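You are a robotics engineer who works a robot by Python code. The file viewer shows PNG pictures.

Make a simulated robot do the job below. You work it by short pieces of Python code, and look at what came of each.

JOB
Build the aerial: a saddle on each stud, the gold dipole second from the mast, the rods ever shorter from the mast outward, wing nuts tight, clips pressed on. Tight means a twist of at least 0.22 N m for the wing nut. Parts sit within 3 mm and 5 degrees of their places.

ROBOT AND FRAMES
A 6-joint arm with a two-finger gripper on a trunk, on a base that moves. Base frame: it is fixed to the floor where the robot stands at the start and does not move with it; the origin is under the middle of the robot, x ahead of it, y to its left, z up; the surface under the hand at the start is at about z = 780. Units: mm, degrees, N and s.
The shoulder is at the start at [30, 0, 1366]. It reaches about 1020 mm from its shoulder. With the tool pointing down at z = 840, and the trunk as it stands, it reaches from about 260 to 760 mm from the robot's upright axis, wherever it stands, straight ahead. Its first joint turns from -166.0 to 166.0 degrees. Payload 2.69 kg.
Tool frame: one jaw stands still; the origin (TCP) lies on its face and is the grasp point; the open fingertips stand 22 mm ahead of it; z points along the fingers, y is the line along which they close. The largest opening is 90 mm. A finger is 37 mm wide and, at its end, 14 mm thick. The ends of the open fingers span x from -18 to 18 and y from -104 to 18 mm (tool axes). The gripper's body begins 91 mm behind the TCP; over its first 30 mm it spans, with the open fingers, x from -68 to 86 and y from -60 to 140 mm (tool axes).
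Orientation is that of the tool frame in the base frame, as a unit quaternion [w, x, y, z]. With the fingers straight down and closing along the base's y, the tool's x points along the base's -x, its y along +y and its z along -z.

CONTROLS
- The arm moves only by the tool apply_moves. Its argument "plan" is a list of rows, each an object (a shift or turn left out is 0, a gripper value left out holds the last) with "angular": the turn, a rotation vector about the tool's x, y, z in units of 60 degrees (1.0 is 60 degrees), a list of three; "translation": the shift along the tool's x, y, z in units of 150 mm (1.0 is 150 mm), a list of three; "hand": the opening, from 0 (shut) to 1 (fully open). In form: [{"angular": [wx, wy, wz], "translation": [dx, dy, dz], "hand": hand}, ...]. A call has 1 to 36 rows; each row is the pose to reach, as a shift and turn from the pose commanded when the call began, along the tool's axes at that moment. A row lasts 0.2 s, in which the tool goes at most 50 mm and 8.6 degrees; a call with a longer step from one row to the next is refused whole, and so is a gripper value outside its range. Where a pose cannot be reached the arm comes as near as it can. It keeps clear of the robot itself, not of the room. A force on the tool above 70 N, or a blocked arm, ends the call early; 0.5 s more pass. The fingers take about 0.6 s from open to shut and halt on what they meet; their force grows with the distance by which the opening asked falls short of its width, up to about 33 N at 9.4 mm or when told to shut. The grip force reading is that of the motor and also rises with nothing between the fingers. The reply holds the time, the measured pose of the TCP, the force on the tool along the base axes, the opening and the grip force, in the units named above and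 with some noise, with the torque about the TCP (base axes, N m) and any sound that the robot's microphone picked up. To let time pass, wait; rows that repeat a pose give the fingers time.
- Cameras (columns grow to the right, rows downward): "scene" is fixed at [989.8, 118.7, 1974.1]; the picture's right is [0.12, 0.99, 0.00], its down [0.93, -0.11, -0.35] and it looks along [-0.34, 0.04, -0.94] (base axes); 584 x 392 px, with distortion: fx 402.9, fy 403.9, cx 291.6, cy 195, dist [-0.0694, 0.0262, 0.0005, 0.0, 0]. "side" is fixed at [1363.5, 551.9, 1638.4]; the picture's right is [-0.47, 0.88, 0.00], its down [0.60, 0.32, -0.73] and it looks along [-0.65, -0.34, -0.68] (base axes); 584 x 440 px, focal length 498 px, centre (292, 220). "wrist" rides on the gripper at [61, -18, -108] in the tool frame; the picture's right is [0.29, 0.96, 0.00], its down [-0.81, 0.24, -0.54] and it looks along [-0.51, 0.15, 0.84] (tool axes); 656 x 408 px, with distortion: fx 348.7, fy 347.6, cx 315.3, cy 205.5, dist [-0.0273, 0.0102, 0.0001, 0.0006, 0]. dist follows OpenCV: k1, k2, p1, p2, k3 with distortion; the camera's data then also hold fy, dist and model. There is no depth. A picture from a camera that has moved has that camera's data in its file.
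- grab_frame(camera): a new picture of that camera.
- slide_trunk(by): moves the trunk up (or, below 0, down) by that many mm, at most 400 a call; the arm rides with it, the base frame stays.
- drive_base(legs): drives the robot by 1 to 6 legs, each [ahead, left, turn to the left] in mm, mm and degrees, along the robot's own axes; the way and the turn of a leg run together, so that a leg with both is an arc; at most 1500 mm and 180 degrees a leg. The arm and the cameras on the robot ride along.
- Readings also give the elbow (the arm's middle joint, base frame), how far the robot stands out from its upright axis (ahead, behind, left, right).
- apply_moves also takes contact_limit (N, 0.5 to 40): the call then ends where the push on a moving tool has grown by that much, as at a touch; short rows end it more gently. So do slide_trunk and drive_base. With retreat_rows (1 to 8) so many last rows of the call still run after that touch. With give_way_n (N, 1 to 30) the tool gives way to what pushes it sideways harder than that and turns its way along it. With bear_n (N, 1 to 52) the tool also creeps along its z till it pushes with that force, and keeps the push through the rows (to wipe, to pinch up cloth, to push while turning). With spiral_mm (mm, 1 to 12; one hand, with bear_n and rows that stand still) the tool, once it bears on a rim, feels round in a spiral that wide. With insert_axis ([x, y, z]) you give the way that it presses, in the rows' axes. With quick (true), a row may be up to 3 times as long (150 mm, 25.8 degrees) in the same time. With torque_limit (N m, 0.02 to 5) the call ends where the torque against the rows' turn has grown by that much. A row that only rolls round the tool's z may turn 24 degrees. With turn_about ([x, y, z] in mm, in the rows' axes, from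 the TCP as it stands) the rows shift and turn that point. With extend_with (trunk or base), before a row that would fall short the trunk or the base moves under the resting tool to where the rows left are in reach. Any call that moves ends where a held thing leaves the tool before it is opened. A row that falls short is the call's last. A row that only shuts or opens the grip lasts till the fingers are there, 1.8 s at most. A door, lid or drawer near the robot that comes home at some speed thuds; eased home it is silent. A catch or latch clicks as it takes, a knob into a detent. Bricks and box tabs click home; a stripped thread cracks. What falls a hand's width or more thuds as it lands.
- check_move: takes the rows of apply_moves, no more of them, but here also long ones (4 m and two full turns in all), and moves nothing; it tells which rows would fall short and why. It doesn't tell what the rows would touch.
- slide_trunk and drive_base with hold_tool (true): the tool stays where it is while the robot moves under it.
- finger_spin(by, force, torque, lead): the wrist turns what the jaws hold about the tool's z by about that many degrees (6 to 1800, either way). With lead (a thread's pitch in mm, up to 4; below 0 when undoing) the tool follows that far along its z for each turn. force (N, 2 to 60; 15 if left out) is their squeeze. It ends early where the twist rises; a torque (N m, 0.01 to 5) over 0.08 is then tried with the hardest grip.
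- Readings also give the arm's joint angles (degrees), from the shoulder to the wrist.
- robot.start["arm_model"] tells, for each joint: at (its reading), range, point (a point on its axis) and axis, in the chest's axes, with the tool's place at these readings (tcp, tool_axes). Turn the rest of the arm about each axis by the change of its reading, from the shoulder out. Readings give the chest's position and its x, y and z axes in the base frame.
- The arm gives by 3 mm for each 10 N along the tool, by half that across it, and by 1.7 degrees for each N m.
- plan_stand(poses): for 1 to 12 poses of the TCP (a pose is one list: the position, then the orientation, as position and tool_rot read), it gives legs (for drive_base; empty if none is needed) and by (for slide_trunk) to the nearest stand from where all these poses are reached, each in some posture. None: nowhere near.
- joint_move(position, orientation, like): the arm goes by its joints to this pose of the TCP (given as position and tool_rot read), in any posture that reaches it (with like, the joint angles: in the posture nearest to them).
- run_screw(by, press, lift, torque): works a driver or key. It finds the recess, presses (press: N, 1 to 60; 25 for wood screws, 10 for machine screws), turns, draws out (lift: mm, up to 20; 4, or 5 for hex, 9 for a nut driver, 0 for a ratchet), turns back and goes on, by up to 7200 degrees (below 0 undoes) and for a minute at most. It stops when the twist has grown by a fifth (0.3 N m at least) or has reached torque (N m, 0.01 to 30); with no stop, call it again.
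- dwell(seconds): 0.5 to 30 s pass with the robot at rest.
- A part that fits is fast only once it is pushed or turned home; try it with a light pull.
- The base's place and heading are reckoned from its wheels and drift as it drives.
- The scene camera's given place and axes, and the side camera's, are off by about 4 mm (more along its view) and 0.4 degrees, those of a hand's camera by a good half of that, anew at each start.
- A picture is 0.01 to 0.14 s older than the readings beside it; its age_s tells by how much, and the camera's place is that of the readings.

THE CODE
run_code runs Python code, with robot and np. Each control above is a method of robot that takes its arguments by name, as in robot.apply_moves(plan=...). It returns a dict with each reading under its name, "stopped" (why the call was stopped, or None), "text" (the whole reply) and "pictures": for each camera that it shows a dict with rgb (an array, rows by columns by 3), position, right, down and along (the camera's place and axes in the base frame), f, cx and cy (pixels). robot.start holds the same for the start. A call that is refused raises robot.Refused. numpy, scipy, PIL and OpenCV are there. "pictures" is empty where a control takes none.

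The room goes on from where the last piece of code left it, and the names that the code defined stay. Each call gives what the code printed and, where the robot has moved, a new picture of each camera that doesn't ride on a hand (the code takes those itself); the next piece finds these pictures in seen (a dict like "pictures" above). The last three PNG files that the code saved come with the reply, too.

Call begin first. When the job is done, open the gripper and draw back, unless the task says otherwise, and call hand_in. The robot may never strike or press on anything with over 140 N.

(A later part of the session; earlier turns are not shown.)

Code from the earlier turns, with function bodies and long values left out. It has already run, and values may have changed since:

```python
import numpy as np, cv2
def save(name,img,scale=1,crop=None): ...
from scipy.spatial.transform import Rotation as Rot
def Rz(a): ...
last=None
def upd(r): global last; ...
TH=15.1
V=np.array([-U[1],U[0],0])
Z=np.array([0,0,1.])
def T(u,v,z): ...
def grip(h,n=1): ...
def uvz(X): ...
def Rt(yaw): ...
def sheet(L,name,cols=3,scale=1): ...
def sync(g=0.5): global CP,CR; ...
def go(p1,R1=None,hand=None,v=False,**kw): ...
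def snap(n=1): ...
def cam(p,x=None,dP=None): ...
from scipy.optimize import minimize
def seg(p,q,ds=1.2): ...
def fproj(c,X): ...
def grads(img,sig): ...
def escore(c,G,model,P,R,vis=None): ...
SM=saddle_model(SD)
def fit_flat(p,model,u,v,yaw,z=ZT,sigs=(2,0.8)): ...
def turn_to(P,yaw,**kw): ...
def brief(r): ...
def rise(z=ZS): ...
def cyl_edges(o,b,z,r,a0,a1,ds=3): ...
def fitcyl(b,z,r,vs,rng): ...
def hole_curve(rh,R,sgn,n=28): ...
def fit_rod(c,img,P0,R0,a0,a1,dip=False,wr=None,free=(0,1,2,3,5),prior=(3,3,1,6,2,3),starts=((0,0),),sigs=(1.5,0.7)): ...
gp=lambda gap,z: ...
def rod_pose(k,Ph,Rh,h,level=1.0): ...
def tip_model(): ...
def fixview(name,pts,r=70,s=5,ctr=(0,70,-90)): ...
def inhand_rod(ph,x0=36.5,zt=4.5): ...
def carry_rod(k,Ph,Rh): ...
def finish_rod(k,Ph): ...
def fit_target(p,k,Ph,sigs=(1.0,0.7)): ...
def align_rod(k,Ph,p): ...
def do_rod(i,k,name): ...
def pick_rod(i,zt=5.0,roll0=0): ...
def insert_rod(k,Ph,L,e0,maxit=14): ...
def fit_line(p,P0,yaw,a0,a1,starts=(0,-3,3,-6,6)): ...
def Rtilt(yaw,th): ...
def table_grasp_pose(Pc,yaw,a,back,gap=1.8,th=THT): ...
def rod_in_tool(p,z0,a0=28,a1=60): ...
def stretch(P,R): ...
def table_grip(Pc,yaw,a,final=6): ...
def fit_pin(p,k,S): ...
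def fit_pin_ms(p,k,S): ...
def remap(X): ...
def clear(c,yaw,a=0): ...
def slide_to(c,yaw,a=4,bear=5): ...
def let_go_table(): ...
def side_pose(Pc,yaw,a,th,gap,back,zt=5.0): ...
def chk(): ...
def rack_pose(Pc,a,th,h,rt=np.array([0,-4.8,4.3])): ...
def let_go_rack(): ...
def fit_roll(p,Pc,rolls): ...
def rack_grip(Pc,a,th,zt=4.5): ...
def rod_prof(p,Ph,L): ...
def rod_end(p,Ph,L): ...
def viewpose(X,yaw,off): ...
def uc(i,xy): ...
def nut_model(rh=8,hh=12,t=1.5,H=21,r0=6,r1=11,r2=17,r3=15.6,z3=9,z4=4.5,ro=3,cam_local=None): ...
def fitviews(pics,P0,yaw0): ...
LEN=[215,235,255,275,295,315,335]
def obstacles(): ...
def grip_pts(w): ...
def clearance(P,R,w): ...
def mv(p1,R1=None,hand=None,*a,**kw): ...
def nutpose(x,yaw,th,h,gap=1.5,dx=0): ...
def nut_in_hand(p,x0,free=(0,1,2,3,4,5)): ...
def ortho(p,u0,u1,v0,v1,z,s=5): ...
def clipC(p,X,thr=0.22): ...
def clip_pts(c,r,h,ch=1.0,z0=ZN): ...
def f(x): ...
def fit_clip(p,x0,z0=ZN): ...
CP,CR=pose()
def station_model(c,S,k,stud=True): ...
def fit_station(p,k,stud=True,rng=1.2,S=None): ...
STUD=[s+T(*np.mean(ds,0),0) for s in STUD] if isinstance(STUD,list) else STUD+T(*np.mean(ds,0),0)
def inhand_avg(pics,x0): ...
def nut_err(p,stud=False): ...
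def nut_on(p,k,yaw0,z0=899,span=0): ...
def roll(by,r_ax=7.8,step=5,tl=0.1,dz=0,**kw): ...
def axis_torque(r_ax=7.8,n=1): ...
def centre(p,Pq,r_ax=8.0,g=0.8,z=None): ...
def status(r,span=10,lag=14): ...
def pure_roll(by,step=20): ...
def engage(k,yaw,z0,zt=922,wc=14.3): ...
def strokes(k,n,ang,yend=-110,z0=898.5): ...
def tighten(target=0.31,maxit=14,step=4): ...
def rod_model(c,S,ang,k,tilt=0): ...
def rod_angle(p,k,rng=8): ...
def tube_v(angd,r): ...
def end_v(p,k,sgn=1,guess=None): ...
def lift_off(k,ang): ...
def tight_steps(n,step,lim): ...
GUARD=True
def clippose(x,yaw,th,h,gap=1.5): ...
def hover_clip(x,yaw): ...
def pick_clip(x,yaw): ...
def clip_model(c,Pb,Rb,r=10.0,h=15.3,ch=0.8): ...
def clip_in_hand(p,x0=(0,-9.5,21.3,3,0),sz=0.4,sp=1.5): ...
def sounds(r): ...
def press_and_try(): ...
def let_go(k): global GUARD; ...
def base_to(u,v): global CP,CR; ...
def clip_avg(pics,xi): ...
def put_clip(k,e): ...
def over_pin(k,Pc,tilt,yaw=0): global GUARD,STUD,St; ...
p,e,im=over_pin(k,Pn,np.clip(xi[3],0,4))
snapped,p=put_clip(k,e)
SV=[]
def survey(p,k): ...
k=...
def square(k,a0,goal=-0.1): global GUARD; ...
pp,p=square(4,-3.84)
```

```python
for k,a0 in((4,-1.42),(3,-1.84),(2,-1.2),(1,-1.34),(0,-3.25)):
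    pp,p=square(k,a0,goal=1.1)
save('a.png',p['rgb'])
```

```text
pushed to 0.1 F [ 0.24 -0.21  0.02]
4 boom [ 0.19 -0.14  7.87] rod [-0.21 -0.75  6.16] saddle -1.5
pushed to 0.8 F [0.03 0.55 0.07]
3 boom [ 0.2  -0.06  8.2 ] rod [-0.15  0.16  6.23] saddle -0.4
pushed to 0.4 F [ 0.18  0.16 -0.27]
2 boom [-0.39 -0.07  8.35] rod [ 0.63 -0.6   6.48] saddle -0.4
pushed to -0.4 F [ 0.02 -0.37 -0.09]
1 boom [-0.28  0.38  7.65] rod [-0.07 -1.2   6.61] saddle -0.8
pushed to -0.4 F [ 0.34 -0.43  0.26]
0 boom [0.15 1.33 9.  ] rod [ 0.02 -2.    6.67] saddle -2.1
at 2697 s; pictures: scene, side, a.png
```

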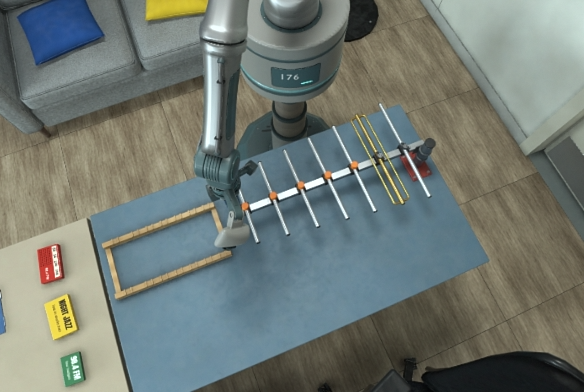

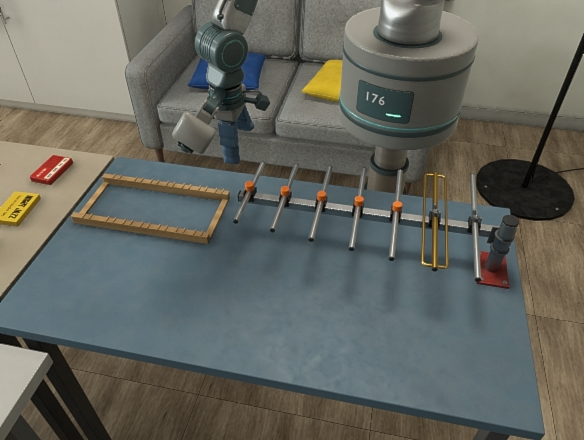

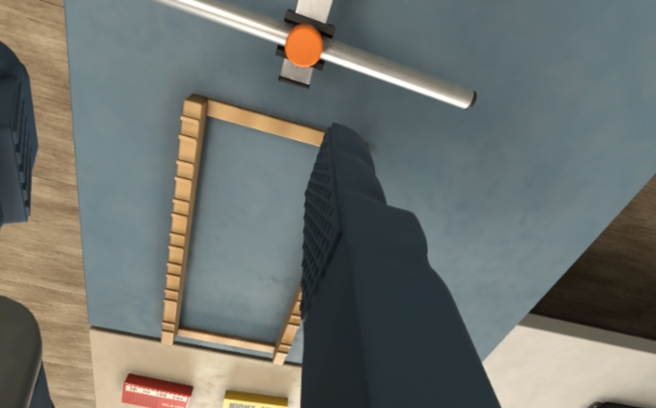

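```python
FV=[]
for (u,v,z,yaw) in((597+45,-215,975,90),(597+45,60,975,90)):
    turn_to(T(u,v,990),yaw); go(T(u,v,z),Rt(yaw),hand=1.0); FV.append(snap(3))
# pitch of each rod from the oblique views, with its measured yaw fixed
YAWS=[-2.0,-1.2,-0.6,0.16,-0.75,-0.37,-1.36]
for k in range(7):
    p=FV[0] if k<3 else FV[1]; c=cam(p); G=grads(p['rgb'],0.8)
    def f(x):
        Rb=Rz(TH+YAWS[k])@Rot.from_rotvec([0,x[1],0],degrees=True).as_matrix(); S=STUD[k]+Z*(10.4+x[0]); o=Rb.T@(c['position']-S); L=LEN[k]/2-8
        E=np.vstack([cyl_edges(o,0,0,5.0,a0,a1,3) for a0,a1 in((-L,-20),(20,L))]); uv=fproj(c,S+E[:,:3]@Rb.T)
        ok=(uv[:,0]>45)&(uv[:,0]<652)&(uv[:,1]>3)&(uv[:,1]<404)&~((uv[:,0]>295)&(uv[:,0]<385+(uv[:,1]-120)*0.45)&(uv[:,1]>118))
        return escore(c,G,([],E[ok]),S,Rb,np.ones(ok.sum(),bool)) if ok.sum()>10 else 0
    print(k,np.round(max((f((a,b)),a,b) for a in np.arange(-4,4.1,.5) for b in np.arange(-4,4.1,.25)),2))
sheet(FV,'a.png',2)
rise(1050); turn_to(T(640,-230,1080),0); base_to(60,60)
r=grip(1.0); r=upd(robot.dwell(seconds=2)); print(brief(r))
s0=robot.start['pictures']; a=robot.grab_frame(camera='scene')['pictures']['scene']['rgb']; b=robot.grab_frame(camera='side')['pictures']['side']['rgb']
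save('b.png',np.vstack([np.hstack([s0['scene']['rgb'],a]),np.hstack([s0['side']['rgb'],b])]))
```

```text
0 [ 6.97  4.   -0.5 ]
1 [7.15 4.   0.25]
2 [ 7.42  3.   -0.25]
3 [ 6.82  2.   -0.25]
4 [ 7.14  2.5  -0.25]
5 [ 7.73  2.   -0.25]
6 [ 8.62  2.   -0.25]
base [59.86 63.71] -0.5 None []
t=2719.0 uvz=(558.1,-369.3,1080.3) Fuvz=(0.0,0.1,0.0) M=[-0.01, -0.01, -0.01] w=89.7 g=0.1
at 2719 s; pictures: scene, side, a.png, b.png
```

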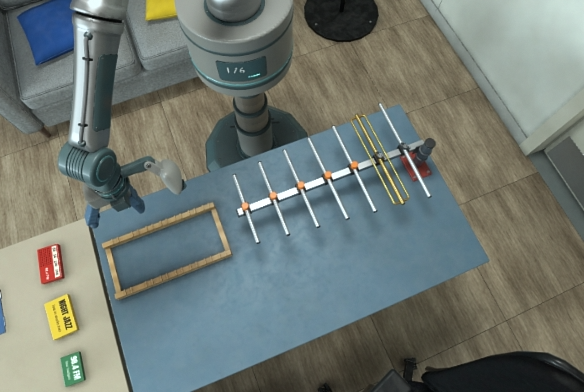

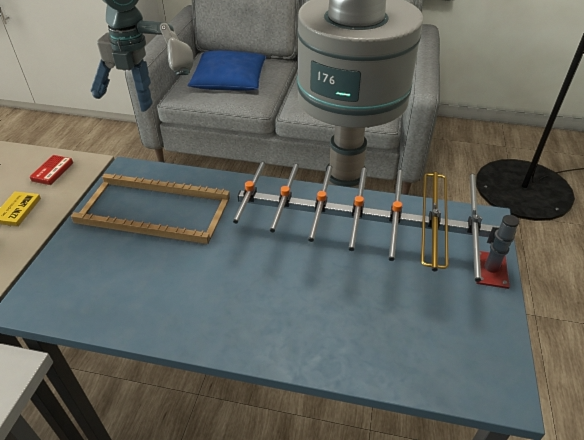

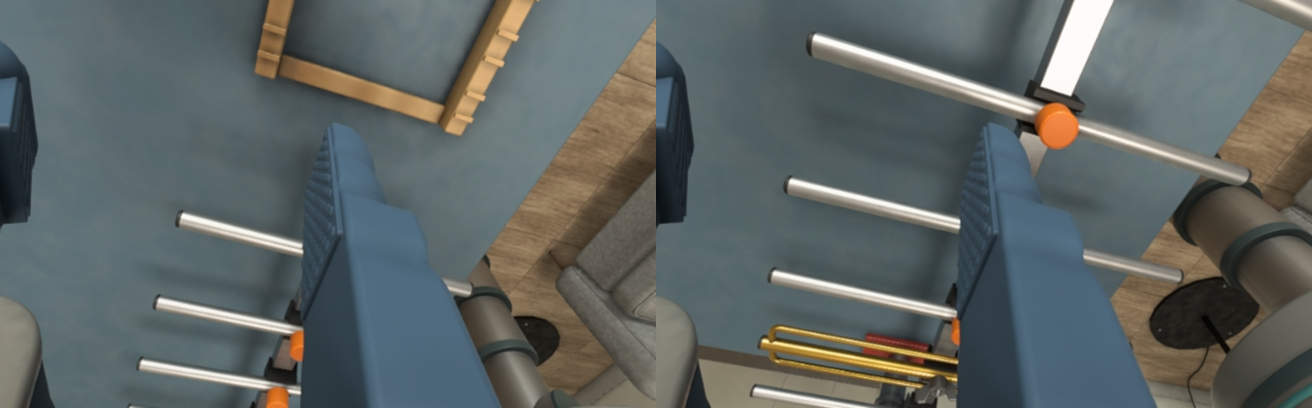

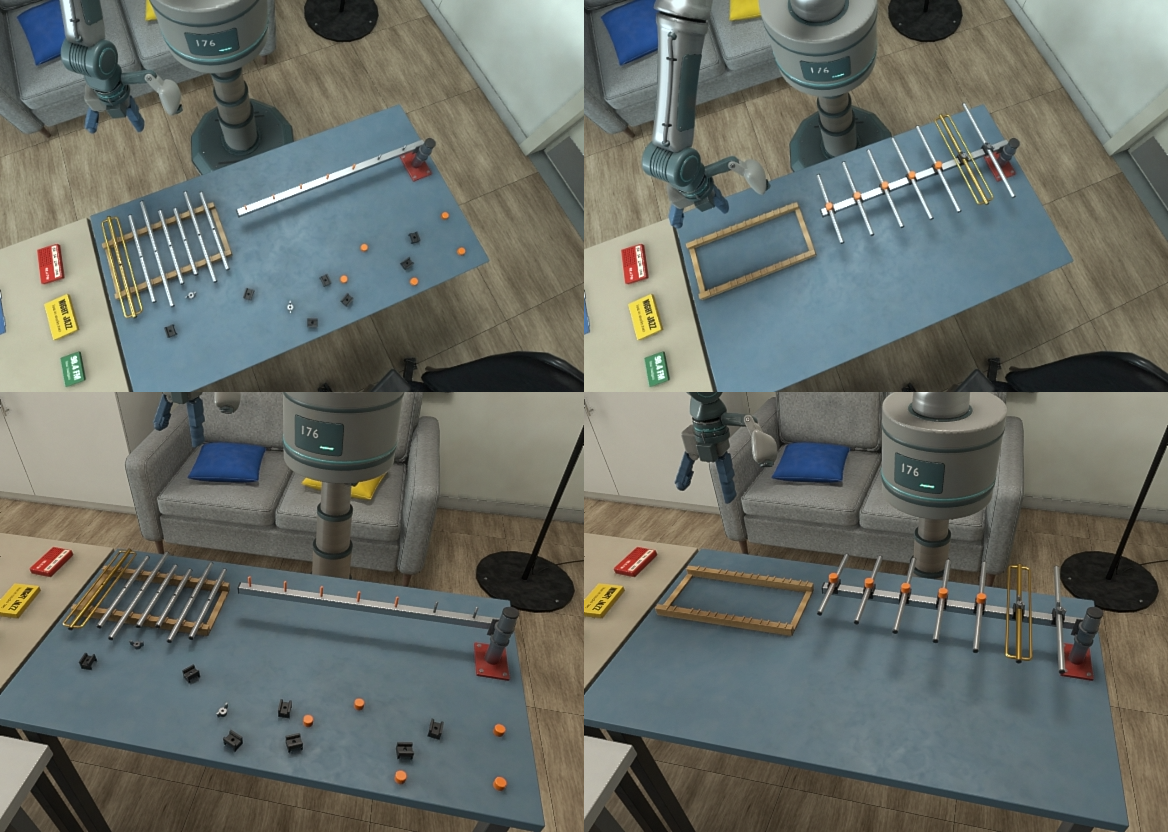

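Request:
hand_in()

```text
Handed in.
```

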